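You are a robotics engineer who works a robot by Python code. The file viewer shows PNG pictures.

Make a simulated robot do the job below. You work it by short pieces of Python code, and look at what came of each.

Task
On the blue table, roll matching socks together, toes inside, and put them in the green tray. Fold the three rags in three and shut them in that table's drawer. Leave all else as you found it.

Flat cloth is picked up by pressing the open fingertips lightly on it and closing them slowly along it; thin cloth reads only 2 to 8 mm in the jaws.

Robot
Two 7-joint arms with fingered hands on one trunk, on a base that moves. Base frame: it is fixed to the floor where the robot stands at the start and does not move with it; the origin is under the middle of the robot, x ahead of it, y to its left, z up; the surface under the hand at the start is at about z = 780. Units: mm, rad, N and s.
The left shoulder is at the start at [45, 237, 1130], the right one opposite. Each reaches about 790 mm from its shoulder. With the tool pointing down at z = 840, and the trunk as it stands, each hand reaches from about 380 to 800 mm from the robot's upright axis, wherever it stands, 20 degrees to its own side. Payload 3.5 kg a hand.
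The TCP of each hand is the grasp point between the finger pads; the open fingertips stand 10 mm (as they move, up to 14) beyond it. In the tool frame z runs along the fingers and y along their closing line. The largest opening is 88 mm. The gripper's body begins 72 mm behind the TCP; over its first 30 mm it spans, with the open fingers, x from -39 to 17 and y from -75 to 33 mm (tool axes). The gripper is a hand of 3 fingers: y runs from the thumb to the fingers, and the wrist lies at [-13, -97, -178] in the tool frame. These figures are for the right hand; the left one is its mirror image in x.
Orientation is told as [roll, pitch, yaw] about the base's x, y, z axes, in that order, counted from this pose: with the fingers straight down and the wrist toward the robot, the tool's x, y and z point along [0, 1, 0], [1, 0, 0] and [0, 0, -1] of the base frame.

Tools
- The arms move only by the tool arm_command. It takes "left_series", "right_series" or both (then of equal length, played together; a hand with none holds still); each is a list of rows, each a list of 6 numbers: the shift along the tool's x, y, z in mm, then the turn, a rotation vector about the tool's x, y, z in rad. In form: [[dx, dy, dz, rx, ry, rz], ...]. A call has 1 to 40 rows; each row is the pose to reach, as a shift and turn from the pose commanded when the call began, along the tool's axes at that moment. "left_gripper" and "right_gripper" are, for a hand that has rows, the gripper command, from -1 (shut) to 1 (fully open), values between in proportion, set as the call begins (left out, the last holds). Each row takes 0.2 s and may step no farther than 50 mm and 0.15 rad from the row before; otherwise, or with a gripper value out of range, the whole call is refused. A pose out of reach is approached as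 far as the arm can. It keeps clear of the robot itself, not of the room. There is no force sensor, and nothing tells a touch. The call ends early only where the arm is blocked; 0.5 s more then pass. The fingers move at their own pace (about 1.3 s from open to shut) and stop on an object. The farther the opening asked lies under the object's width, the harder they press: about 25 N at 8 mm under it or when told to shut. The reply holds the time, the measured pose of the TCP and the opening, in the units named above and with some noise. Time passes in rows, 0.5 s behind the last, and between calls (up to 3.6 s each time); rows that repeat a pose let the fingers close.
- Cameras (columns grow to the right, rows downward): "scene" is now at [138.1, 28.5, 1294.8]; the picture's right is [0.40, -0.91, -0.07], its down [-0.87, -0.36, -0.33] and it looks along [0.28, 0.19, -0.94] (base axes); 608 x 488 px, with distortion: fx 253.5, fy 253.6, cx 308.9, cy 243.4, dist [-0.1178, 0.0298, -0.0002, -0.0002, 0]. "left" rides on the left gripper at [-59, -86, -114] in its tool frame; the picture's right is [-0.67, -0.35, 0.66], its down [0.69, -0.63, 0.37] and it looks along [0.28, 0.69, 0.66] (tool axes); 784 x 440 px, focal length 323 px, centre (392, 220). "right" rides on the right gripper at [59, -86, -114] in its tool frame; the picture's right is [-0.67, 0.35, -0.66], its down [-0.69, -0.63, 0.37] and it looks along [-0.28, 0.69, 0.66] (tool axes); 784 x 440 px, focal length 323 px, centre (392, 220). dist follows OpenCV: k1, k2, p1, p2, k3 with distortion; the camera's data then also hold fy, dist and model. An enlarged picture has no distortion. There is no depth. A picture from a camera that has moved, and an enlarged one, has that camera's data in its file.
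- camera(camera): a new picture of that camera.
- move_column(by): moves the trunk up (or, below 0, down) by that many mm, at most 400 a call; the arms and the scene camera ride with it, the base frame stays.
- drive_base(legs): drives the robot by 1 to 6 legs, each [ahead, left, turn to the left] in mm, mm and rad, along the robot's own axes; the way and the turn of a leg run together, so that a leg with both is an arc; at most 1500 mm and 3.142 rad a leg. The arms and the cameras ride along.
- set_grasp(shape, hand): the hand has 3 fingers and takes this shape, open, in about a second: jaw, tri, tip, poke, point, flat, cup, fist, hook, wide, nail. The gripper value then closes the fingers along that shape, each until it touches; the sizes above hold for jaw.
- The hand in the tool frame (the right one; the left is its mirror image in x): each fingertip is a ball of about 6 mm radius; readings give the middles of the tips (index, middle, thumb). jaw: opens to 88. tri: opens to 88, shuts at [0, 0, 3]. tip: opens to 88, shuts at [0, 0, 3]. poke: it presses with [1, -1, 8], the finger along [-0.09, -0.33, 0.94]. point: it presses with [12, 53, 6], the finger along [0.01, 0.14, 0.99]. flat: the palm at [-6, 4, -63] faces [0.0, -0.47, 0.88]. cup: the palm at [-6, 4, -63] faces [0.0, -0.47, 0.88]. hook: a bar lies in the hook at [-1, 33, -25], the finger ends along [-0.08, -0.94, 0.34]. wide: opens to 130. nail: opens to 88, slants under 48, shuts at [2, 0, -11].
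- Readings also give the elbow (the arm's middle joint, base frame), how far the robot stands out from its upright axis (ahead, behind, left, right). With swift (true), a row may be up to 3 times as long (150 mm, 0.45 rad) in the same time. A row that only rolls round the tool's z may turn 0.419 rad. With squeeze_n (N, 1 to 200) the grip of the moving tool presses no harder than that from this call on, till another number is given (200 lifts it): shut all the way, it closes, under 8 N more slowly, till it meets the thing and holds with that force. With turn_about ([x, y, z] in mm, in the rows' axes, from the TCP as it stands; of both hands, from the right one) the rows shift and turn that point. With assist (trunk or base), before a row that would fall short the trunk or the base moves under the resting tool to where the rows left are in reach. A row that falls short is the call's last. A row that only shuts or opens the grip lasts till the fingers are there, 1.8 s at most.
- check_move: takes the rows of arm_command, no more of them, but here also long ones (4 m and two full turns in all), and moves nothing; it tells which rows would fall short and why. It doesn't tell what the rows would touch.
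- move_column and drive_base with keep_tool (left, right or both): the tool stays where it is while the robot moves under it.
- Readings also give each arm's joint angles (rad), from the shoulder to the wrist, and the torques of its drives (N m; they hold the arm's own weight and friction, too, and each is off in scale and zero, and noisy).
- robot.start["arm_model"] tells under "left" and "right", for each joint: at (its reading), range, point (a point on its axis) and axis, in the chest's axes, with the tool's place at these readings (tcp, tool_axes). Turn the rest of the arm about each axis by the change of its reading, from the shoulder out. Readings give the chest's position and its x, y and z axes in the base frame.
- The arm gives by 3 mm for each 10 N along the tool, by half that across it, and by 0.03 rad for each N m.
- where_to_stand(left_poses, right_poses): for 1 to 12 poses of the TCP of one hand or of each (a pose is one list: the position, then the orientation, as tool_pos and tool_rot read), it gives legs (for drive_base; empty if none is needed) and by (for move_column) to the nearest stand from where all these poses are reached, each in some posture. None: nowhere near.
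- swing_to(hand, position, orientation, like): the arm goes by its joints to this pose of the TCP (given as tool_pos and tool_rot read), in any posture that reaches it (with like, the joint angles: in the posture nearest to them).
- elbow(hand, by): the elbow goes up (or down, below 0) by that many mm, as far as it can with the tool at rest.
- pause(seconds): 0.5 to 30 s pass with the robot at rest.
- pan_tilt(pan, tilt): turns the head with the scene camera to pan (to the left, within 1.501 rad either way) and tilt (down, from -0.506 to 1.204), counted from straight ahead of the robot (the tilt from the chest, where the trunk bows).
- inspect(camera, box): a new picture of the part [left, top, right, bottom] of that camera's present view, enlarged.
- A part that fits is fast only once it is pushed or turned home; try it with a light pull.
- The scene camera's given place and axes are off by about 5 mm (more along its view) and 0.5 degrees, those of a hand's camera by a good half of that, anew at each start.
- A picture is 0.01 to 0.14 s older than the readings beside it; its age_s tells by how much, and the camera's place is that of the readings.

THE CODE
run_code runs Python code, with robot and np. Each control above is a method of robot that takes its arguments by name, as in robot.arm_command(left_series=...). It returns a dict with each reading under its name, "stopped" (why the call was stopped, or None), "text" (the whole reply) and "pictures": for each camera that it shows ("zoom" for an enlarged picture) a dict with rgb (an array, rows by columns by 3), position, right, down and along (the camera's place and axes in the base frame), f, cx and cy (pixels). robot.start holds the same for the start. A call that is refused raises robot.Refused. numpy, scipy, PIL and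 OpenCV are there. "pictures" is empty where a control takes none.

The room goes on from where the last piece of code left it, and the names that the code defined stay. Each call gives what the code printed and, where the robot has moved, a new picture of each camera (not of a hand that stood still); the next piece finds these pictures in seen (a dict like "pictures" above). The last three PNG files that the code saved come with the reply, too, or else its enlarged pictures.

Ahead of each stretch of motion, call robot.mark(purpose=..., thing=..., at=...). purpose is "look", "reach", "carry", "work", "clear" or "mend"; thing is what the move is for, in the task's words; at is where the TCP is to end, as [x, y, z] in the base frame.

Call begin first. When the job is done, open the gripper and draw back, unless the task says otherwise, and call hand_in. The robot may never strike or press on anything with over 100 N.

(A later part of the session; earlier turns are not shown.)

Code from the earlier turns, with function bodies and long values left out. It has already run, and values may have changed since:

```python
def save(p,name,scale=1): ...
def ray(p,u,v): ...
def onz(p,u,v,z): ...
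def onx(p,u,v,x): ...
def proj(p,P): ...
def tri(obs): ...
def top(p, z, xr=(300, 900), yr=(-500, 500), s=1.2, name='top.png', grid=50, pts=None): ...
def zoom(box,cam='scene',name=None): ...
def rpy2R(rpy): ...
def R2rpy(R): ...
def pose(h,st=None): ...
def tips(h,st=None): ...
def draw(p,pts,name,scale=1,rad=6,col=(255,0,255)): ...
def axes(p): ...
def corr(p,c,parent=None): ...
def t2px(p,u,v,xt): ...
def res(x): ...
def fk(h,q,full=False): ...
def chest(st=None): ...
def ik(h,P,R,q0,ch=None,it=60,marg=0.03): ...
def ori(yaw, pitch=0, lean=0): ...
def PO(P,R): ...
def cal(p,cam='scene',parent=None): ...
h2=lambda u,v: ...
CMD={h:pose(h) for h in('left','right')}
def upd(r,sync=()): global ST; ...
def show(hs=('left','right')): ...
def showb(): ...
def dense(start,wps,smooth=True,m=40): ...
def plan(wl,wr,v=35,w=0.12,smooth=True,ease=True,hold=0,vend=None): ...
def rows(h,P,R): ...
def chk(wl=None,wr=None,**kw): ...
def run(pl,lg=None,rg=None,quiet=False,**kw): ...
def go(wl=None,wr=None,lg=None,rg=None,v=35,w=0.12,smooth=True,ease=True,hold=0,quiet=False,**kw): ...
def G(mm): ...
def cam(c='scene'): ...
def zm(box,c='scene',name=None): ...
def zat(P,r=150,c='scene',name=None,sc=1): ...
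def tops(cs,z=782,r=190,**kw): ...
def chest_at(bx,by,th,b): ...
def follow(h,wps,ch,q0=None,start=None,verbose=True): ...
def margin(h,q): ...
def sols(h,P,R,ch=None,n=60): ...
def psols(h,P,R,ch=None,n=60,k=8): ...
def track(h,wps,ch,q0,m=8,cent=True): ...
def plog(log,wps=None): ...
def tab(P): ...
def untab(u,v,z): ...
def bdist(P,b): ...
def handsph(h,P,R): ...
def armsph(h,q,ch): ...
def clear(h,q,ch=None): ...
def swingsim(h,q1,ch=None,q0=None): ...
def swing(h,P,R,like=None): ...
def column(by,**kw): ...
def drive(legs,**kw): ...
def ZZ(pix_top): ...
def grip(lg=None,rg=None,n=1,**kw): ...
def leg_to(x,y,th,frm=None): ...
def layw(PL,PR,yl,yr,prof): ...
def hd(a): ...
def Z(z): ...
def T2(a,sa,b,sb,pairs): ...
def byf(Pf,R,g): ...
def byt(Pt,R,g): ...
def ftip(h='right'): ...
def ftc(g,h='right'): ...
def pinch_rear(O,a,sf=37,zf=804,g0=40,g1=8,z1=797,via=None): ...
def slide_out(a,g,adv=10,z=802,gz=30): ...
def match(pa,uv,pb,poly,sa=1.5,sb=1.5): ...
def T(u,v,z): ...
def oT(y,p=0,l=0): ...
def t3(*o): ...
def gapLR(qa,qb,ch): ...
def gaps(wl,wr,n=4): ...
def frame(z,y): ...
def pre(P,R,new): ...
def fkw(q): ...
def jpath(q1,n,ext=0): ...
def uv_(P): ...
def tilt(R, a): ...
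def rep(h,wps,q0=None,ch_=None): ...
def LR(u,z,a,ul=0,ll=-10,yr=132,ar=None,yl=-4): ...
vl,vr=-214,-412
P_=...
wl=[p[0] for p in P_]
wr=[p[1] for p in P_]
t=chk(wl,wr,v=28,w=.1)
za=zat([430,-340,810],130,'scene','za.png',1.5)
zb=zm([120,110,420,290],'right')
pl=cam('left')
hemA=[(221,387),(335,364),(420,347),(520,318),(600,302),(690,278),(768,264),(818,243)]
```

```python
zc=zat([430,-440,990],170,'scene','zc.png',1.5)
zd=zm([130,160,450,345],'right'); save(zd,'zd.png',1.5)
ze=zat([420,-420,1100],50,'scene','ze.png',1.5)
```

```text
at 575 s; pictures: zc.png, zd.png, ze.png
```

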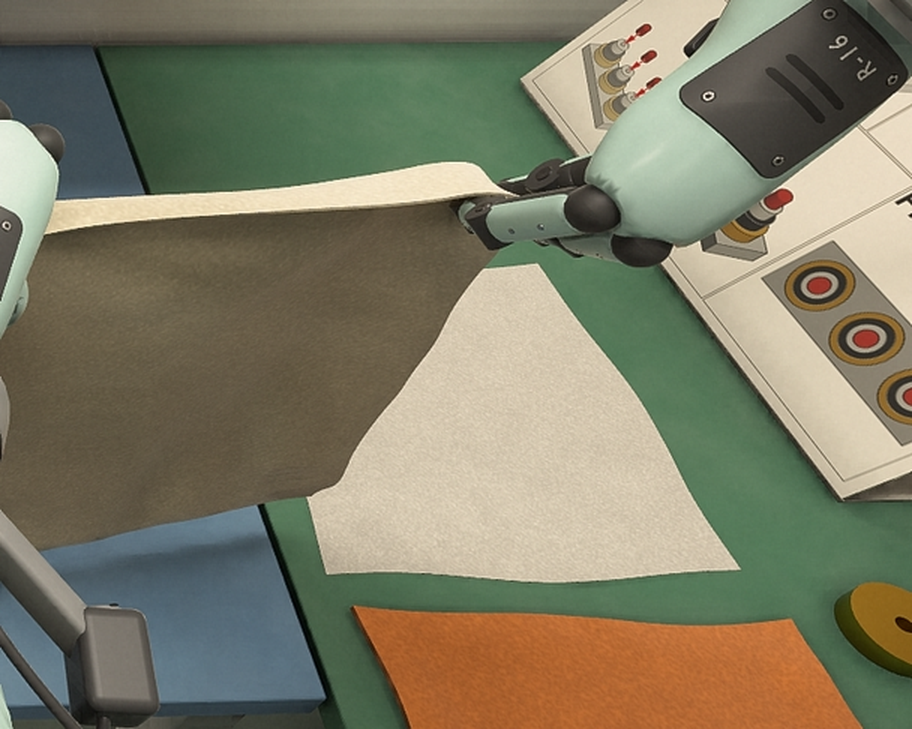

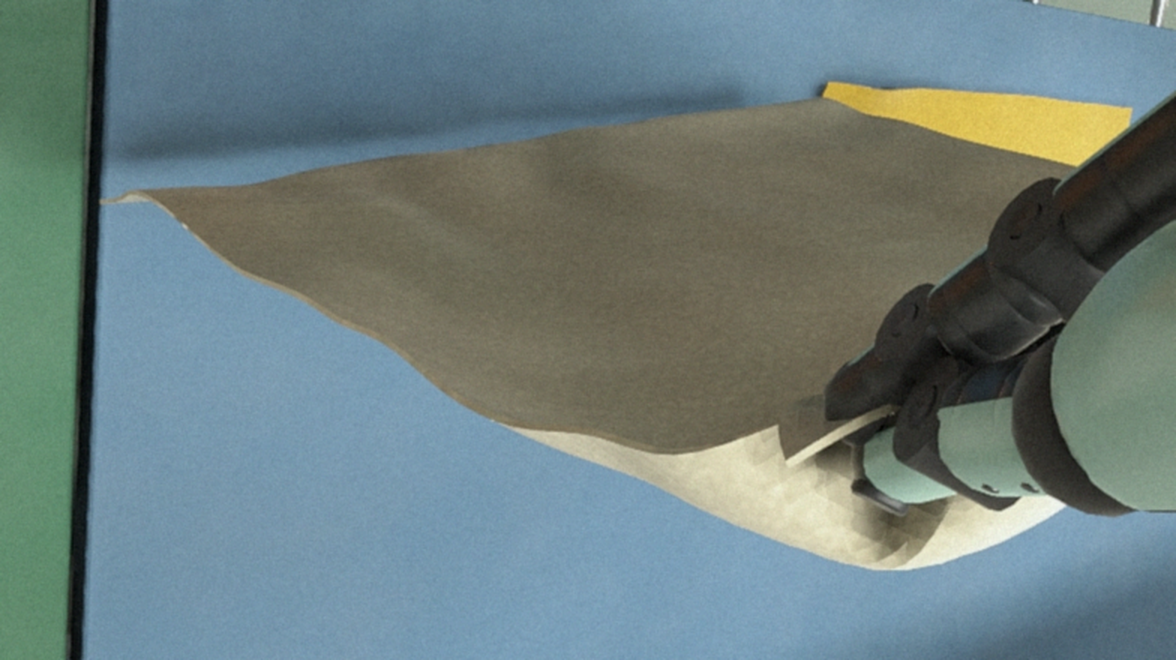

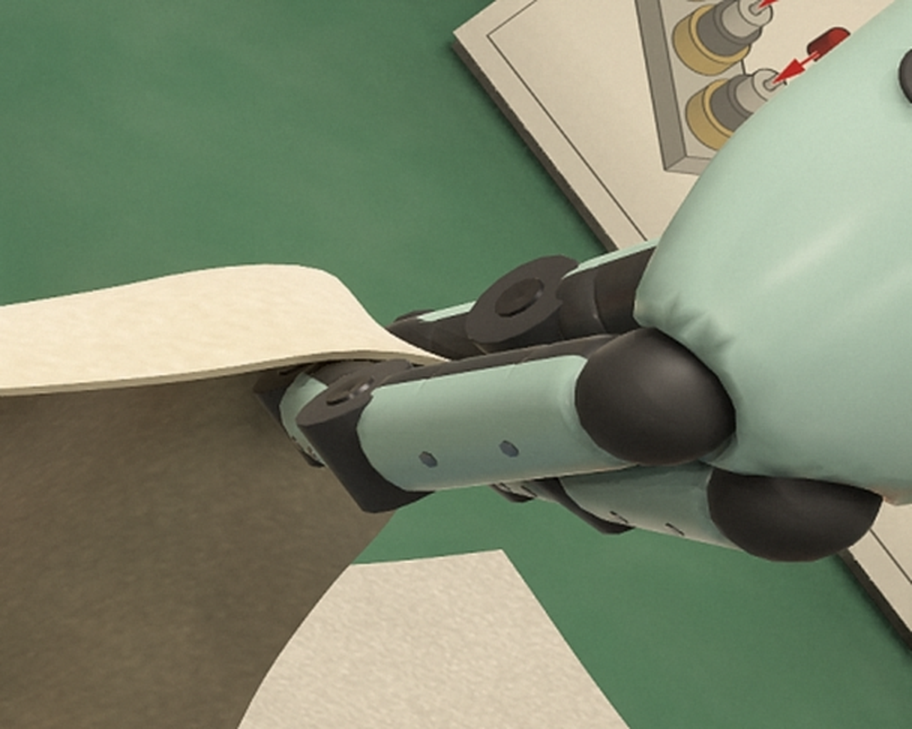

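```python
edge=[(335,486),(348,462),(362,440),(400,392),(428,355),(450,315),(470,285),(495,252),(510,225)]
pp=[]
for uv in [(100,202),(150,198),(190,232),(235,268),(300,297),(375,337),(450,398),(500,424),(590,436),(660,453),(720,447),(778,426)]:
    P,e,q=match(zd,uv,zc,edge); pp.append(P); print(uv,uv_(P),round(float(e),1),q)
pp=np.array(pp); print(np.linalg.norm(np.diff(pp,axis=0),axis=1).cumsum().round(0))
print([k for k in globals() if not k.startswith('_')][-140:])
```

```text
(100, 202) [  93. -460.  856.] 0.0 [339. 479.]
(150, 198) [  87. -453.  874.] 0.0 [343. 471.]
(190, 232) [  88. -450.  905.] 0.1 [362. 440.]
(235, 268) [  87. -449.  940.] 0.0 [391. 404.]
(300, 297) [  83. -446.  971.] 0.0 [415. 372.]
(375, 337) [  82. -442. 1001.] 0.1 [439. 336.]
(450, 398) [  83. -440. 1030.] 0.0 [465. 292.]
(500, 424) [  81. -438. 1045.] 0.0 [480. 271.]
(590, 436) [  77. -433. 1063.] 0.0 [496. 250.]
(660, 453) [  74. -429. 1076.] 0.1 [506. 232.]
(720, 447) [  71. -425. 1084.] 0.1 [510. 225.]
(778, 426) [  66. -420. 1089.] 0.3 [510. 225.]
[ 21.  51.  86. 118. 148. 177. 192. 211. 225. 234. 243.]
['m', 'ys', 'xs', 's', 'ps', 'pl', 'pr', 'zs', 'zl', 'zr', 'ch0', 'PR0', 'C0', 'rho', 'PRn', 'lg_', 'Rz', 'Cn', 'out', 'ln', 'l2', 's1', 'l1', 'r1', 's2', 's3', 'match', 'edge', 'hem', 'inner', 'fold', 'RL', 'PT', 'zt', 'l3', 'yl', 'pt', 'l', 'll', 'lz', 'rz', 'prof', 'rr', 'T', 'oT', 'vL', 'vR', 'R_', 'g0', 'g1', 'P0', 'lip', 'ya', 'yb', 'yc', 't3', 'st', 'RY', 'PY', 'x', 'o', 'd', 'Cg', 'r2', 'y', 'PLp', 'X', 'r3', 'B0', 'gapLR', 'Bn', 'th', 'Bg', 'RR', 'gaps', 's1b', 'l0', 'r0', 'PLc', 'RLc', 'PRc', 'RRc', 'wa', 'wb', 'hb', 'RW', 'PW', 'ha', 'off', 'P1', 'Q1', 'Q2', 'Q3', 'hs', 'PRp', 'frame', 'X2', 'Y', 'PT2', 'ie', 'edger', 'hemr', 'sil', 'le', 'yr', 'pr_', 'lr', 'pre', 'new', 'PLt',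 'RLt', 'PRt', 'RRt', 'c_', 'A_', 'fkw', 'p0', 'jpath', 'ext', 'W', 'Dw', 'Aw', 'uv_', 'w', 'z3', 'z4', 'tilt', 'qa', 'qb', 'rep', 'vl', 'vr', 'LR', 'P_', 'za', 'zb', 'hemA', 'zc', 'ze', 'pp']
at 575 s; pictures: none, as the robot has not moved
```

```python
vl,vr=-217,-415
def LR2(ul,zl,al,ur,zr,ar,yl=-4,ll=-10,yr=132): return (T(ul,vl,zl),tilt(oT(yl,0,ll),al)),(T(ur,vr,zr),tilt(oT(yr,0,0),ar))
P_=[LR2(36,1075,48,18,1050,30,yl=-18),LR2(76,1035,40,62,1010,28,yl=-15),LR2(162,953,22,156,928,26,yl=-9),LR2(248,870,4,248,845,24)]
wl=[p[0] for p in P_]; wr=[p[1] for p in P_]
rep('left',wl); rep('right',wr)
t=chk(wl,wr,v=22,w=.1); print(gaps(wl,wr))
if 'short' not in t:
    robot.mark(purpose='work',thing='white rag',at=[float(x) for x in wl[-1][0]])
    go(wl,wr,v=22,w=.1)
    z1=zat([480,-320,785],190,'scene','z1.png',1.5)
    top([z1],783,xr=(330,650),yr=(-480,-140),s=2.6,grid=50,name='top.png')
```

```text
left [  36. -217. 1075.] e 0.1 0.0 margin 0.18 q [ 1.24  0.25 -1.22  2.33  0.7  -2.51  2.15] wrist [ 195. -158. 1132.] elbow [ 331.   80. 1048.]
left [  76. -217. 1035.] e 0.1 0.0 margin 0.3 q [ 1.17  0.3  -1.18  2.21  0.61 -2.23  2.05] wrist [ 242. -160. 1114.] elbow [ 324.  103. 1035.]
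left [ 162. -217.  953.] e 0.0 0.0 margin 0.67 q [ 1.17  0.36 -1.13  1.84  0.68 -1.76  1.95] wrist [ 355. -164. 1080.] elbow [ 325.  119. 1040.]
left [ 248. -217.  870.] e 0.0 0.0 margin 0.64 q [ 1.24  0.24 -1.1   1.21  0.86 -1.33  1.66] wrist [ 483. -166. 1036.] elbow [ 333.   78. 1052.]
right [  18. -415. 1050.] e 0.1 0.0 margin 0.27 q [ 0.81  1.76 -0.51  2.24  2.55 -1.43 -1.3 ] wrist [ 349. -484. 1241.] elbow [ 134. -675. 1236.]
right [  62. -415. 1010.] e 0.2 0.0 margin 0.44 q [ 0.85  1.52 -0.6   2.08  2.43 -1.55 -1.24] wrist [ 400. -482. 1202.] elbow [ 181. -667. 1182.]
right [ 156. -415.  928.] e 0.0 0.0 margin 0.6 q [ 0.93  1.16 -0.74  1.63  2.27 -1.67 -1.36] wrist [ 500. -477. 1120.] elbow [ 251. -620. 1110.]
right [ 248. -415.  845.] e 0.0 0.0 margin 0.72 q [ 1.07  0.76 -0.77  0.9   2.15 -1.75 -1.68] wrist [ 599. -473. 1038.] elbow [ 318. -523. 1069.]
19 rows: every row is in reach
left fingertips at the last pose, as now bent (base frame): [[591.0, -216.0, 867.0], [591.0, -202.0, 864.0], [586.0, -212.0, 866.0]]
right fingertips at the last pose, as now bent (base frame): [[598.0, -413.0, 839.0], [607.0, -399.0, 840.0], [605.0, -408.0, 843.0]]
([137, 140, 142, 141, 140, 139, 139, 138, 138, 138, 138, 138, 138, 136], [198, 199, 200, 200, 200, 200, 200, 200, 200, 200, 200, 200, 200, 200])
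left [ 591.1 -210.3  869.9] rpy [-10.  -4.  -1.] err [ 0.2  0.8 -0.1] [ 0.002 -0.002 -0.003] gap 0.0 elbow [350.0, 87.0, 1094.0] q [ 1.4   0.31 -1.35  1.25  0.98 -1.23  1.81]
right [ 601.2 -408.8  843.5] rpy [-18.  16. 132.] err [ 0.9  0.1 -1.5] [-0.001 -0.001  0.003] gap 0.0 elbow [316.0, -529.0, 1075.0] q [ 1.08  0.8  -0.84  0.94  2.18 -1.7  -1.69]
at 580 s; pictures: scene, right, left, z1.png, top.png
```

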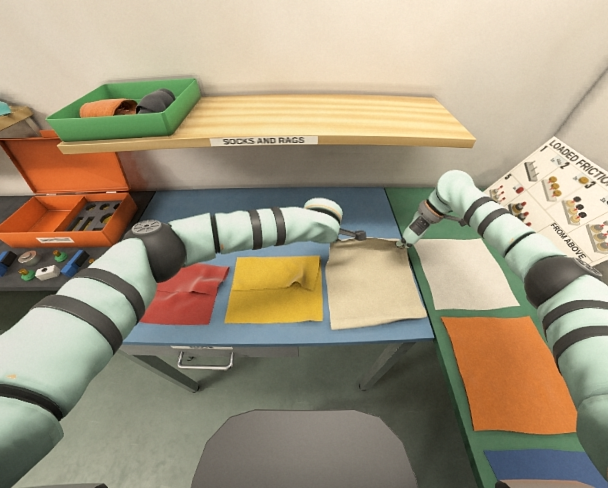

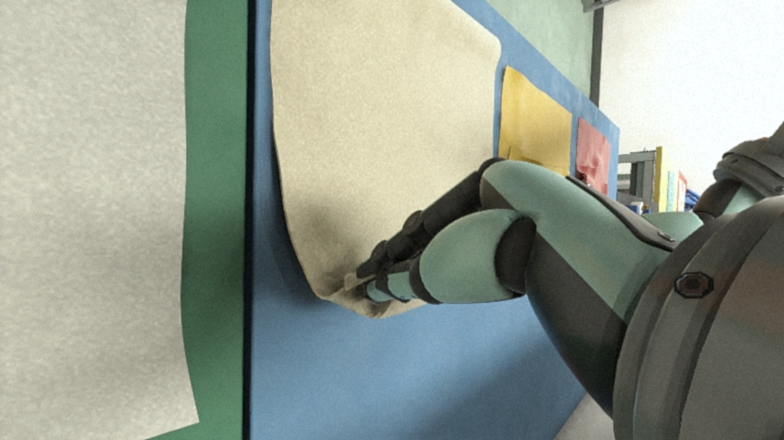

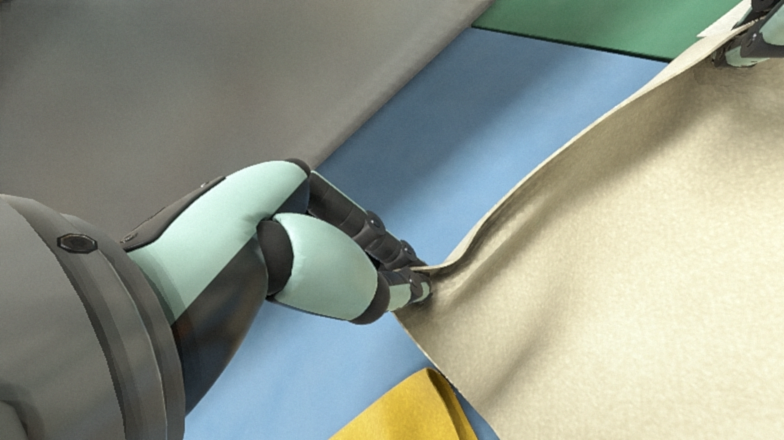

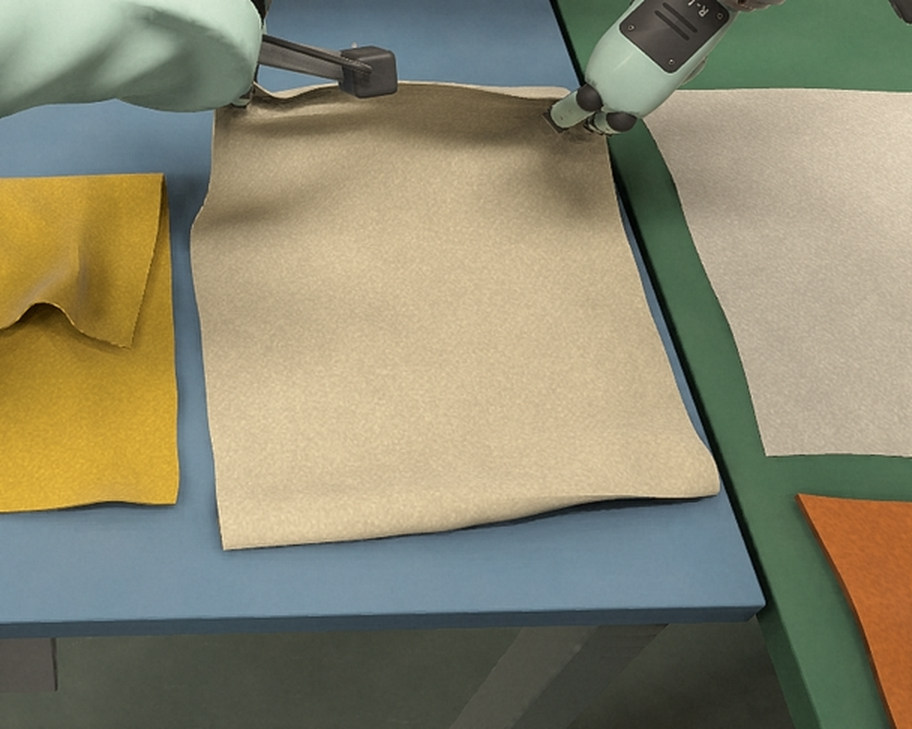

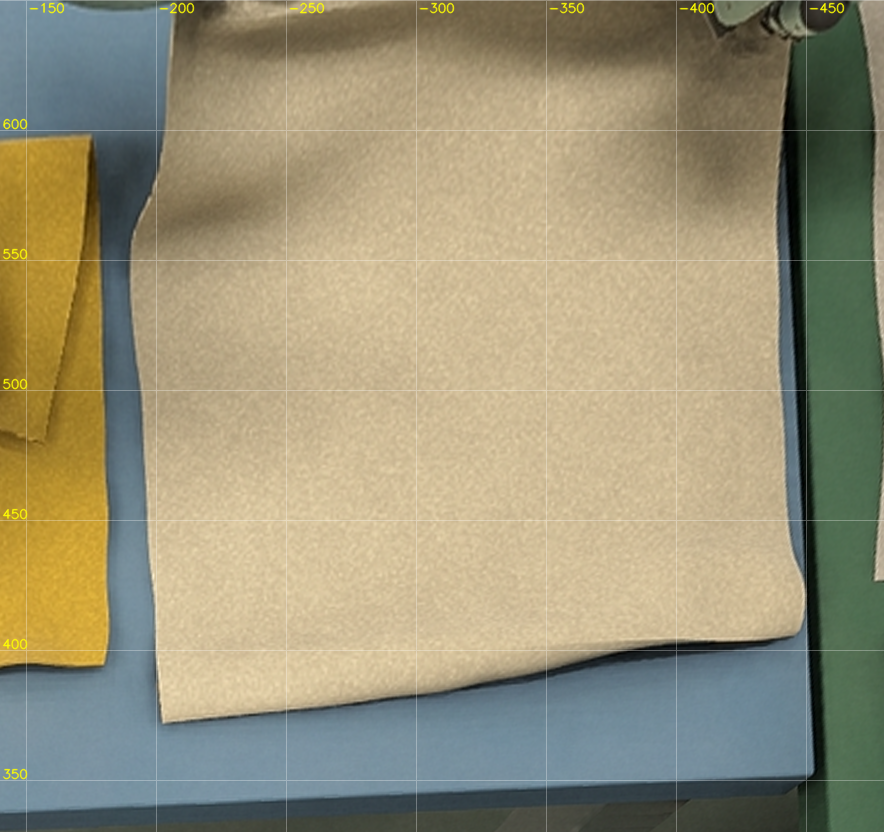

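```python
za=zat([400,-390,790],70,'scene','za.png',1.5)
zb=zat([385,-250,790],70,'scene','zb.png',1.5)
pl=cam('left'); save(pl,'l.png',1.5)
```

```text
at 580 s; pictures: za.png, zb.png, l.png
```

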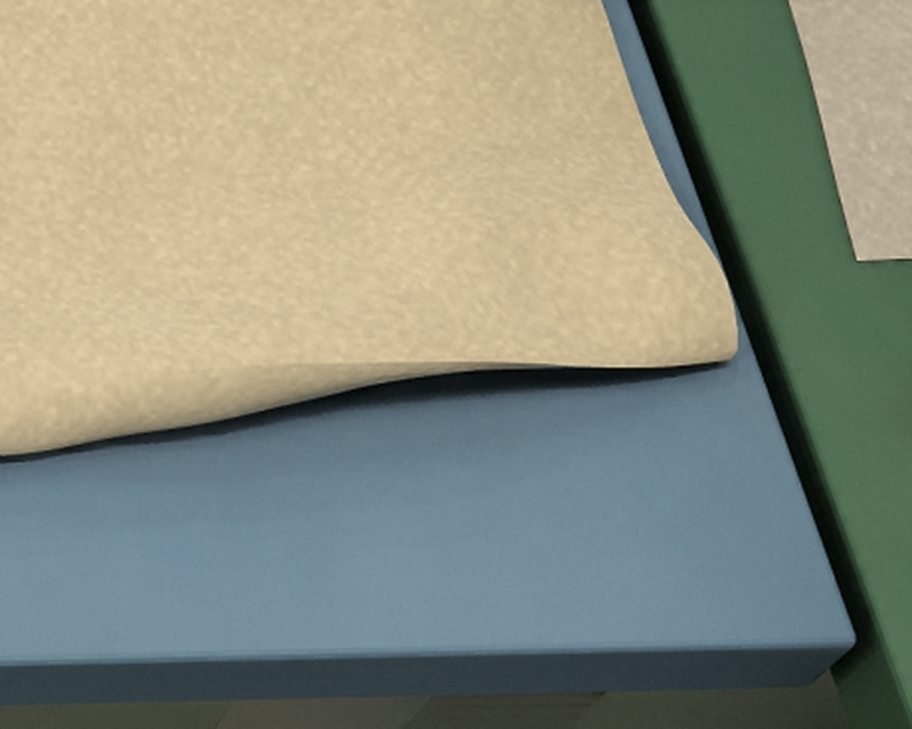

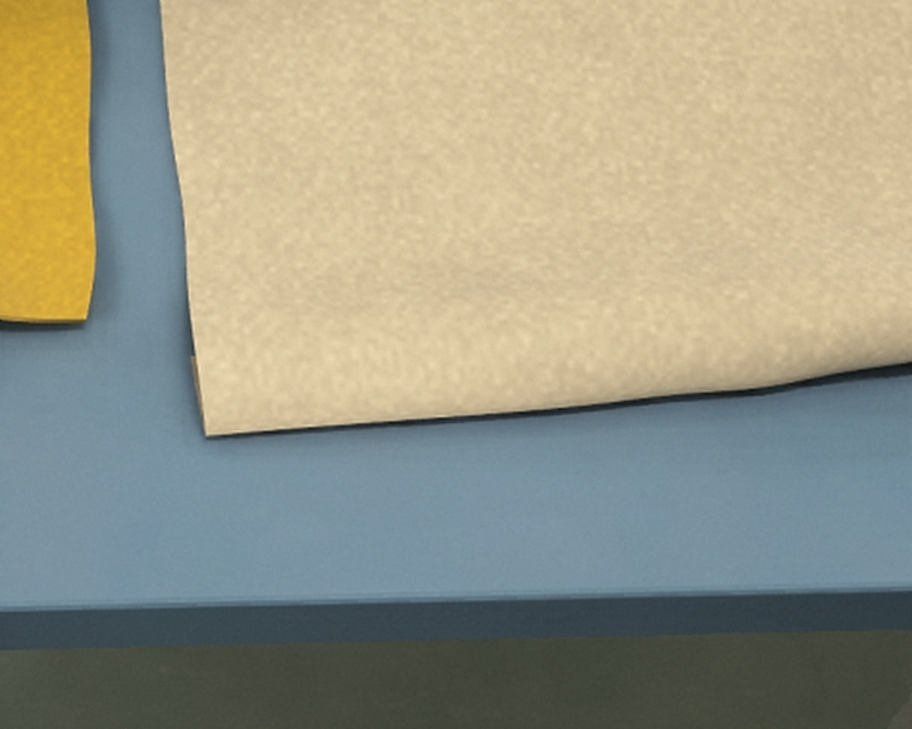

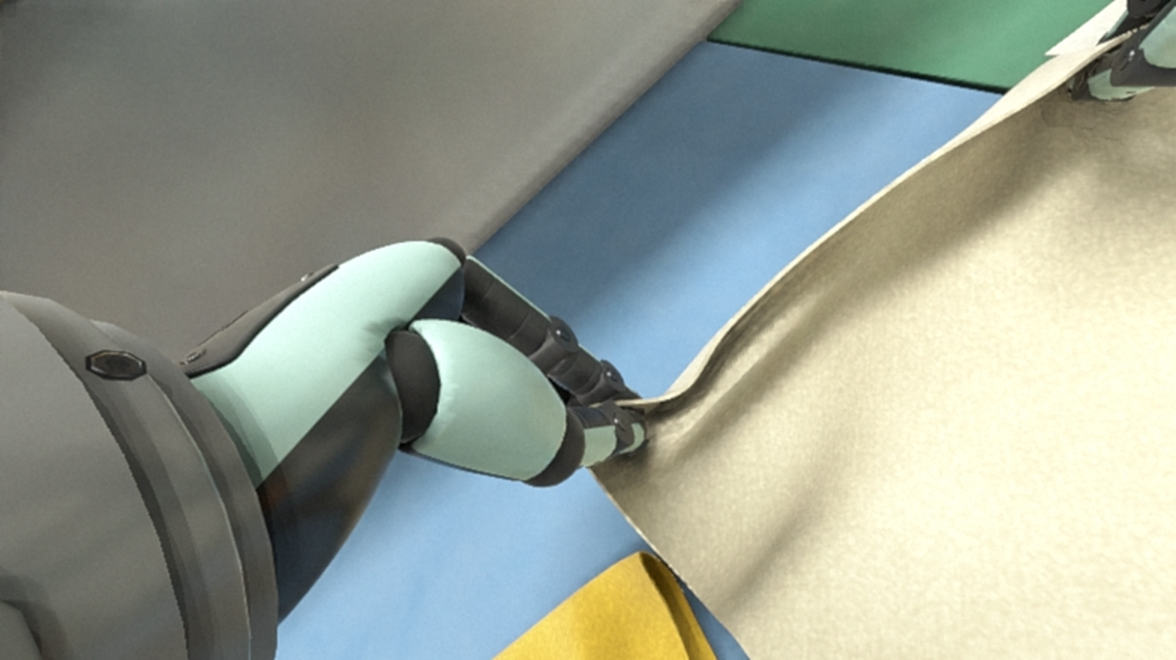

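```python
vl,vr=-214,-412
def shelf_clear(h,wps):
    Pd,Rd=dense(CMD[h],wps,m=8); sx=1 if h=='right' else -1; out=[]
    for P,R in zip(Pd,Rd.as_matrix()):
        best=1e9
        for q,r in [((0,0,0),12),((0,30,-45),22),((-10,-20,-90),55),((59,-86,-114),30),((-13,-97,-178),55)]:
            X=P+R@np.array([sx*q[0],q[1],q[2]]); u=uv_(X)[0]
            du=max(0,325-u); dz=max(0,1098-X[2],X[2]-1120); best=min(best,np.hypot(du,dz)-r)
        out.append(round(best))
    return min(out)
print(uv_([687,-525,1120]),uv_([641,446,1120]))
P_=[LR2(232,960,14,228,945,26),LR2(228,1090,30,215,1078,32,yl=-8)]
Q_=[LR2(215,1060,30,208,1050,32,yl=-8),LR2(120,970,24,118,960,22,yl=-8),LR2(28,878,8,28,868,10),LR2(62,866,-4,58,858,4),LR2(98,838,-14,92,832,2),LR2(114,812,-22,106,810,0)]
wl=[p[0] for p in P_+Q_]; wr=[p[1] for p in P_+Q_]
rep('left',wl); rep('right',wr); print(shelf_clear('left',wl),shelf_clear('right',wr))
t=chk(wl,wr,v=30,w=.1); print(gaps(wl,wr))
```

```text
[ 329. -535. 1120.] [ 329.  437. 1120.]
left [ 232. -214.  960.] e 0.0 0.0 margin 0.82 q [ 1.46  0.42 -1.29  1.54  0.94 -1.48  1.99] wrist [ 440. -165. 1105.] elbow [ 357.  109. 1125.]
left [ 228. -214. 1090.] e 0.2 0.0 margin 0.77 q [ 1.59  0.51 -1.19  1.74  0.9  -1.65  1.99] wrist [ 404. -160. 1195.] elbow [ 362.  123. 1176.]
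left [ 215. -214. 1060.] e 0.0 0.0 margin 0.72 q [ 1.52  0.49 -1.21  1.79  0.84 -1.69  2.04] wrist [ 391. -161. 1165.] elbow [ 360.  124. 1151.]
left [ 120. -214.  970.] e 0.0 0.0 margin 0.51 q [ 1.29  0.4  -1.27  2.01  0.82 -1.99  2.26] wrist [ 308. -165. 1091.] elbow [ 342.  120. 1073.]
left [  28. -214.  878.] e 0.0 0.0 margin 0.47 q [ 0.98  0.26 -1.27  2.05  0.88 -2.19  2.39] wrist [ 252. -174. 1036.] elbow [290. 105. 981.]
left [  62. -214.  866.] e 0.0 0.0 margin 0.63 q [ 1.    0.28 -1.12  1.88  1.03 -1.99  2.17] wrist [ 321. -171. 1045.] elbow [296. 110. 988.]
left [  98. -214.  838.] e 0.1 0.001 margin 0.67 q [ 1.03  0.27 -1.05  1.63  1.13 -1.79  1.94] wrist [ 390. -167. 1028.] elbow [303. 105. 997.]
left [ 114. -214.  812.] e 0.1 0.0 margin 0.63 q [ 1.05  0.23 -1.03  1.42  1.23 -1.68  1.78] wrist [ 432. -165. 1007.] elbow [ 306.   92. 1001.]
right [ 228. -412.  945.] e 0.2 0.0 margin 0.56 q [ 1.12  0.97 -0.77  1.26  2.3  -1.82 -1.42] wrist [ 572. -471. 1137.] elbow [ 303. -570. 1112.]
right [ 215. -412. 1078.] e 0.3 0.0 margin 0.4 q [ 1.28  1.13 -0.72  1.42  2.47 -1.95 -1.22] wrist [ 539. -472. 1268.] elbow [ 294. -591. 1174.]
right [ 208. -412. 1050.] e 0.0 0.0 margin 0.46 q [ 1.2   1.13 -0.69  1.48  2.41 -1.9  -1.25] wrist [ 532. -473. 1240.] elbow [ 287. -597. 1157.]
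right [ 118. -412.  960.] e 0.3 0.0 margin 0.47 q [ 0.91  1.24 -0.68  1.77  2.39 -1.76 -1.21] wrist [ 475. -475. 1153.] elbow [ 237. -634. 1125.]
right [  28. -412.  868.] e 0.3 0.0 margin 0.53 q [ 0.67  1.26 -0.73  1.9   2.33 -1.67 -1.22] wrist [ 425. -478. 1056.] elbow [ 198. -649. 1093.]
right [  58. -412.  858.] e 0.1 0.0 margin 0.41 q [ 0.8   1.15 -0.82  1.67  2.45 -1.82 -1.2 ] wrist [ 475. -475. 1041.] elbow [ 233. -625. 1082.]
right [  92. -412.  832.] e 0.1 0.0 margin 0.41 q [ 0.86  1.01 -0.86  1.43  2.45 -1.91 -1.25] wrist [ 515. -473. 1012.] elbow [ 260. -595. 1063.]
right [ 106. -412.  810.] e 0.1 0.0 margin 0.41 q [ 0.88  0.91 -0.86  1.26  2.45 -1.98 -1.28] wrist [ 535. -472.  988.] elbow [ 273. -573. 1048.]
61 41
25 rows: every row is in reach
left fingertips at the last pose, as now bent (base frame): [[458.0, -220.0, 809.0], [454.0, -205.0, 806.0], [452.0, -216.0, 812.0]]
right fingertips at the last pose, as now bent (base frame): [[455.0, -416.0, 806.0], [462.0, -403.0, 803.0], [462.0, -412.0, 806.0]]
([136, 134, 132, 129, 129, 128, 128, 128, 129, 132, 133, 134, 134, 134, 133, 132, 131, 130, 130, 128, 128, 127, 126], [199, 199, 199, 199, 199, 199, 199, 199, 199, 198, 198, 198, 198, 198, 198, 198, 198, 198, 198, 198, 198, 198, 198])
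at 580 s; pictures: scene
```

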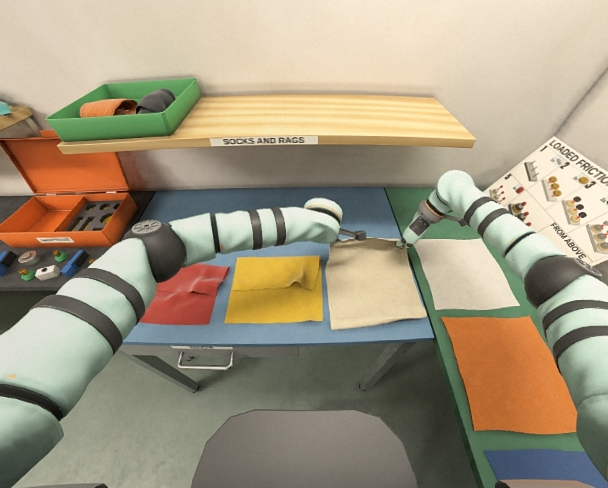

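```python
P_=[LR2(238,960,14,234,948,26),LR2(228,1090,30,217,1080,32,yl=-8)]
wl=[p[0] for p in P_]; wr=[p[1] for p in P_]
robot.mark(purpose='mend',thing='white rag',at=[float(x) for x in wl[-1][0]])
go(wl,wr,v=24,w=.1)
za=zat([570,-320,830],150,'scene','za.png',1.5)
zb=zm([120,110,420,290],'right'); save(zb,'zb.png',1.5)
```

```text
left [ 570.9 -208.5 1090.3] rpy [ -5. -30.  -7.] err [0.1 0.5 0.3] [ 0.    -0.    -0.001] gap 0.0 elbow [361.0, 126.0, 1193.0] q [ 1.66  0.53 -1.25  1.76  0.93 -1.63  2.04]
right [ 569.6 -408.2 1079.3] rpy [-25.  21. 130.] err [ 0.4 -0.9 -0.7] [ 0.002  0.001 -0.003] gap 0.0 elbow [290.0, -592.0, 1187.0] q [ 1.33  1.17 -0.79  1.42  2.49 -1.9  -1.26]
at 583 s; pictures: scene, right, left, za.png, zb.png
```

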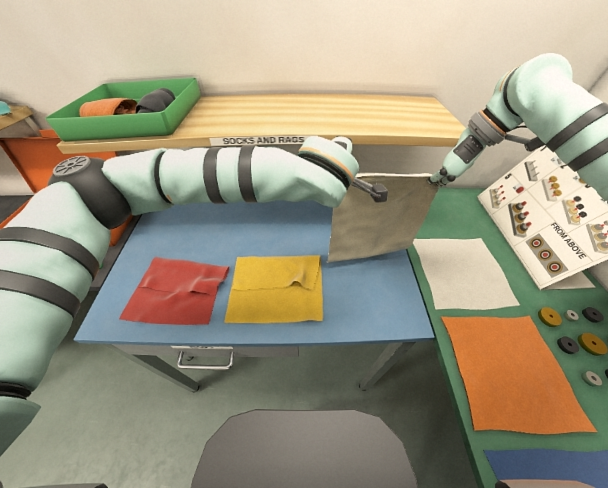

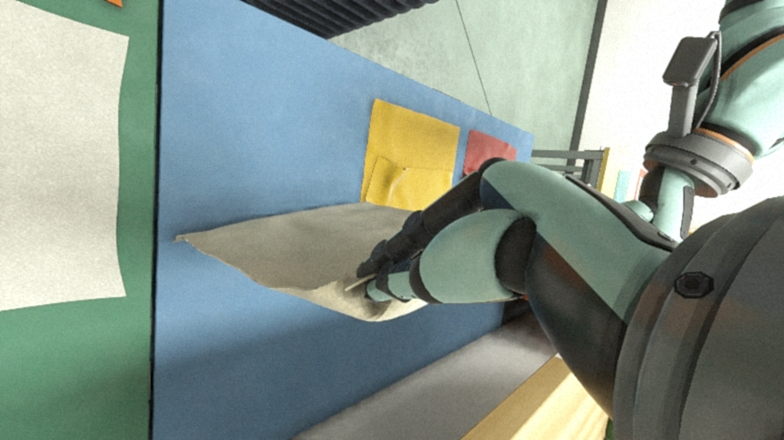

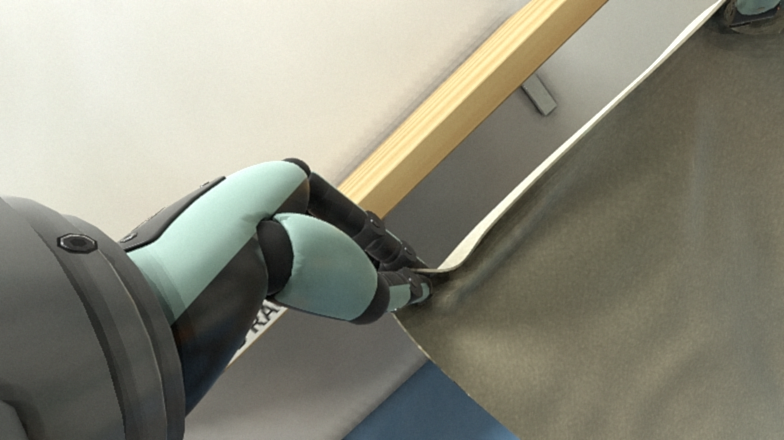

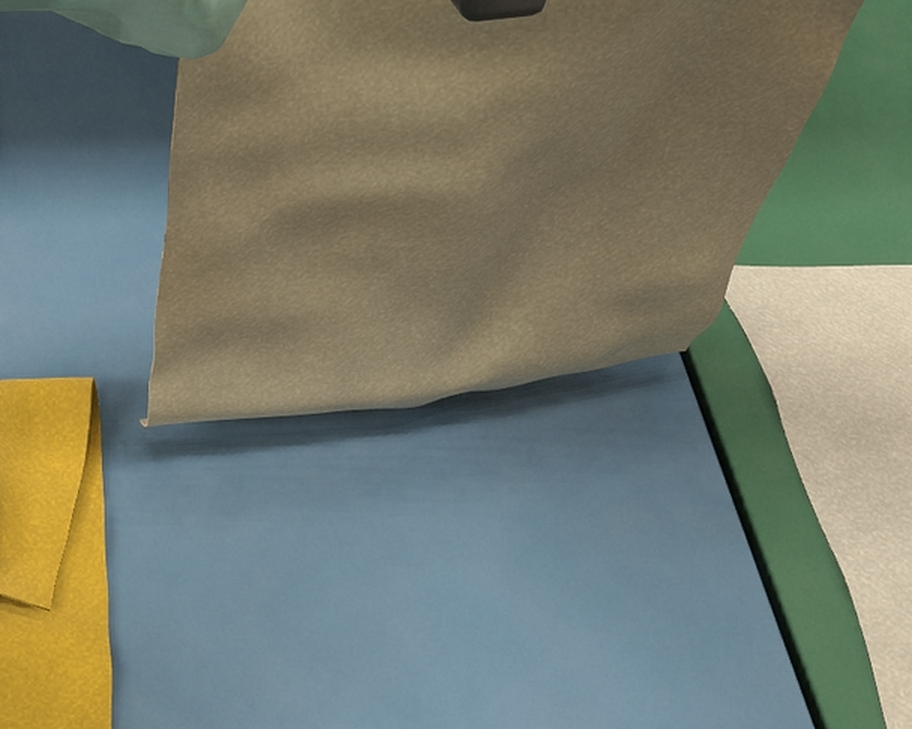

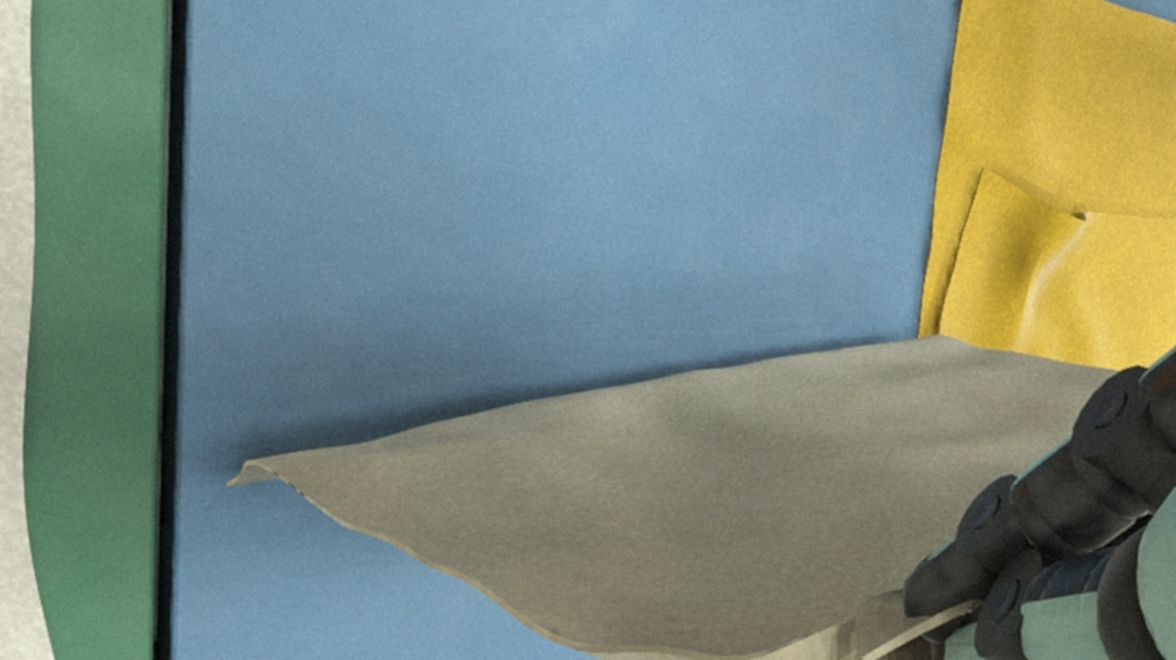

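```python
zb=zm([155,205,265,267],'right'); save(zb,'zb.png',1.5)
za=zat([585,-435,835],45,'scene','za.png',1.5)
zc=zat([565,-205,810],45,'scene','zc.png',1.5)
```

```text
at 585 s; pictures: zb.png, za.png, zc.png
```

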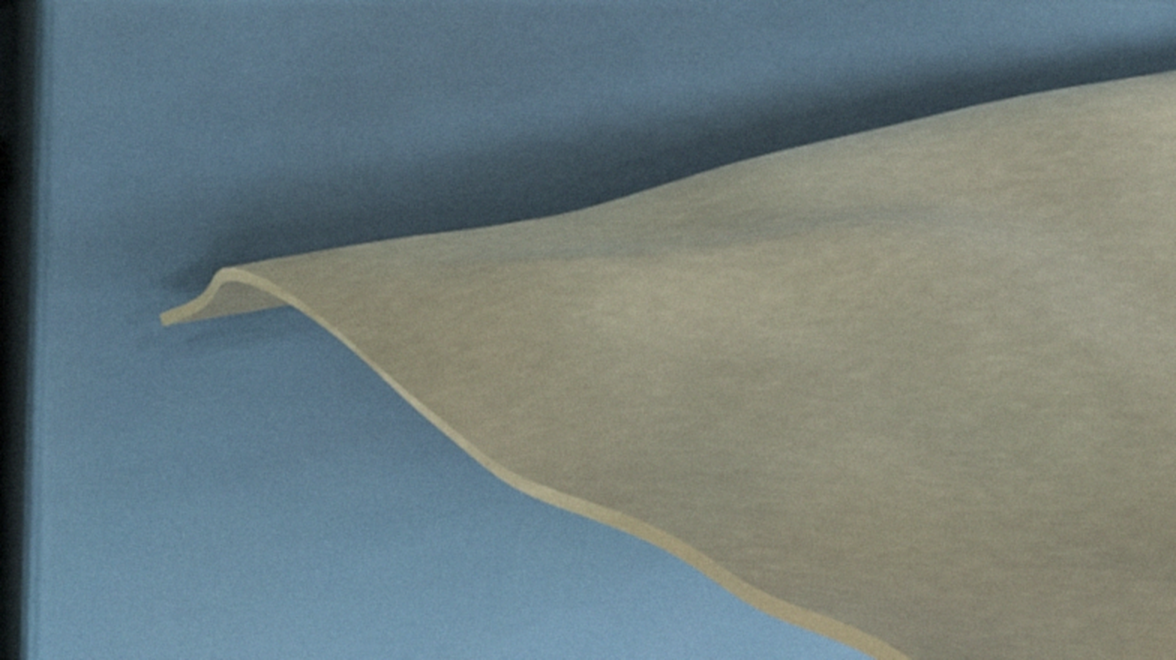

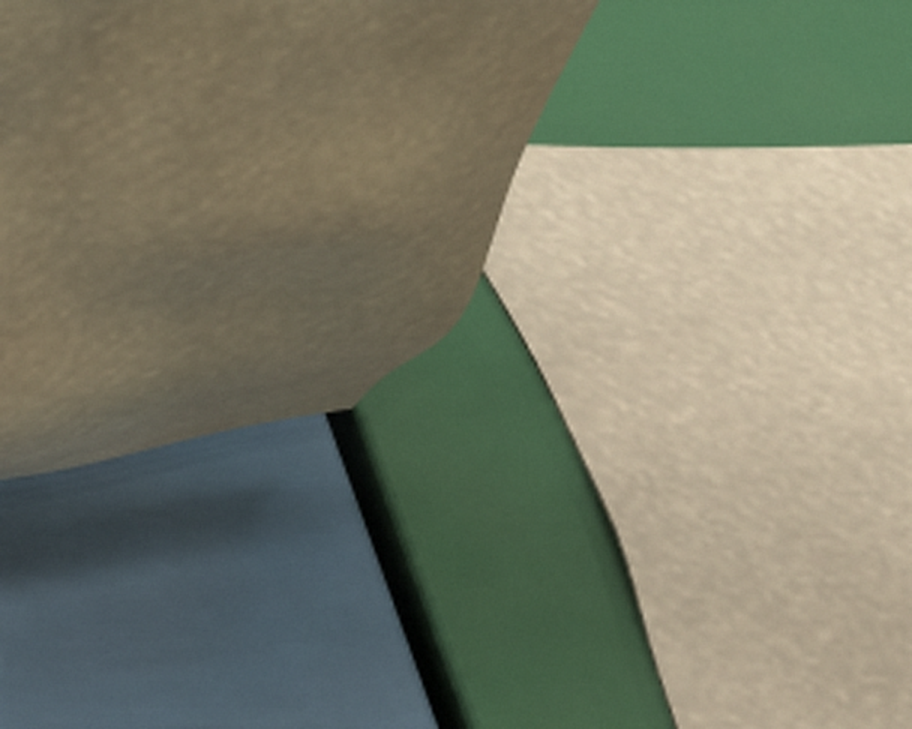

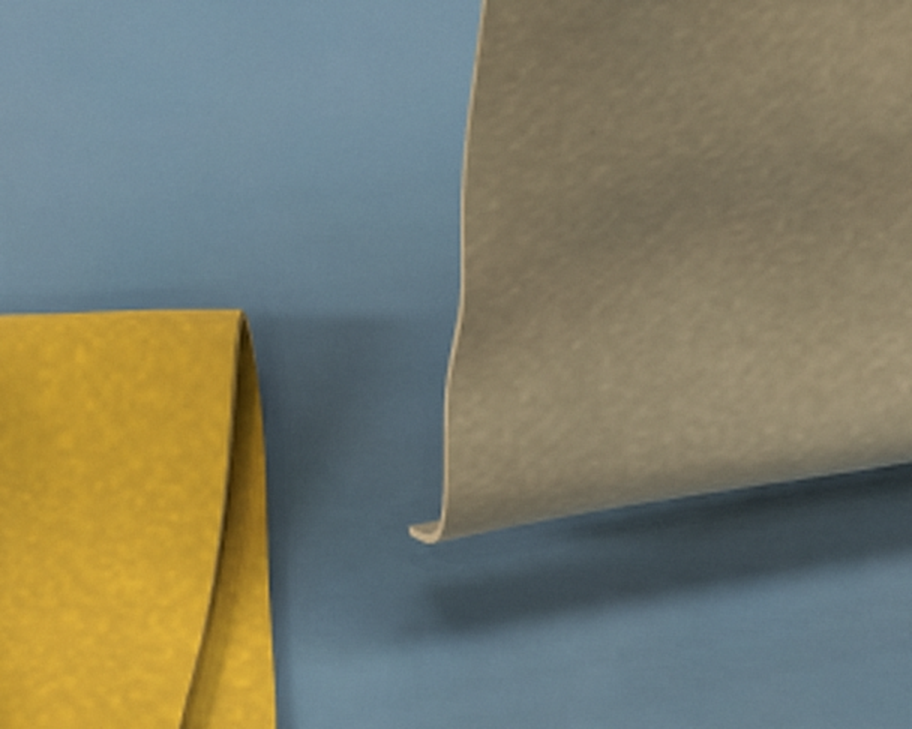

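```python
Q_=[LR2(224,1066,30,215,1056,32,yl=-8),LR2(130,972,24,124,962,22,yl=-8),LR2(36,880,8,34,871,10)]
wl=[p[0] for p in Q_]; wr=[p[1] for p in Q_]
t=chk(wl,wr,v=22,w=.1)
if 'short' not in t:
    robot.mark(purpose='work',thing='white rag',at=[float(x) for x in wl[-1][0]])
    go(wl,wr,v=22,w=.1)
    z1=zat([480,-320,785],190,'scene','z1.png',1.5)
    top([z1],783,xr=(330,650),yr=(-480,-140),s=2.6,grid=50,name='top.png')
```

```text
15 rows: every row is in reach
left fingertips at the last pose, as now bent (base frame): [[380.0, -223.0, 877.0], [379.0, -209.0, 874.0], [374.0, -219.0, 876.0]]
right fingertips at the last pose, as now bent (base frame): [[382.0, -420.0, 866.0], [391.0, -406.0, 865.0], [390.0, -415.0, 868.0]]
left [ 378.9 -217.2  879.6] rpy [-9. -8. -2.] err [-0.1  0.9 -0.4] [ 0.003 -0.002 -0.004] gap 0.0 elbow [331.0, 106.0, 1045.0] q [ 1.23  0.33 -1.44  2.05  1.   -2.09  2.58]
right [ 385.6 -415.9  870.4] rpy [ -8.   6. 134.] err [-0.8  0.  -0.6] [ 0.004  0.    -0.004] gap 0.0 elbow [204.0, -649.0, 1114.0] q [ 0.75  1.31 -0.84  1.9   2.36 -1.59 -1.28]
at 588 s; pictures: scene, right, left, z1.png, top.png
```

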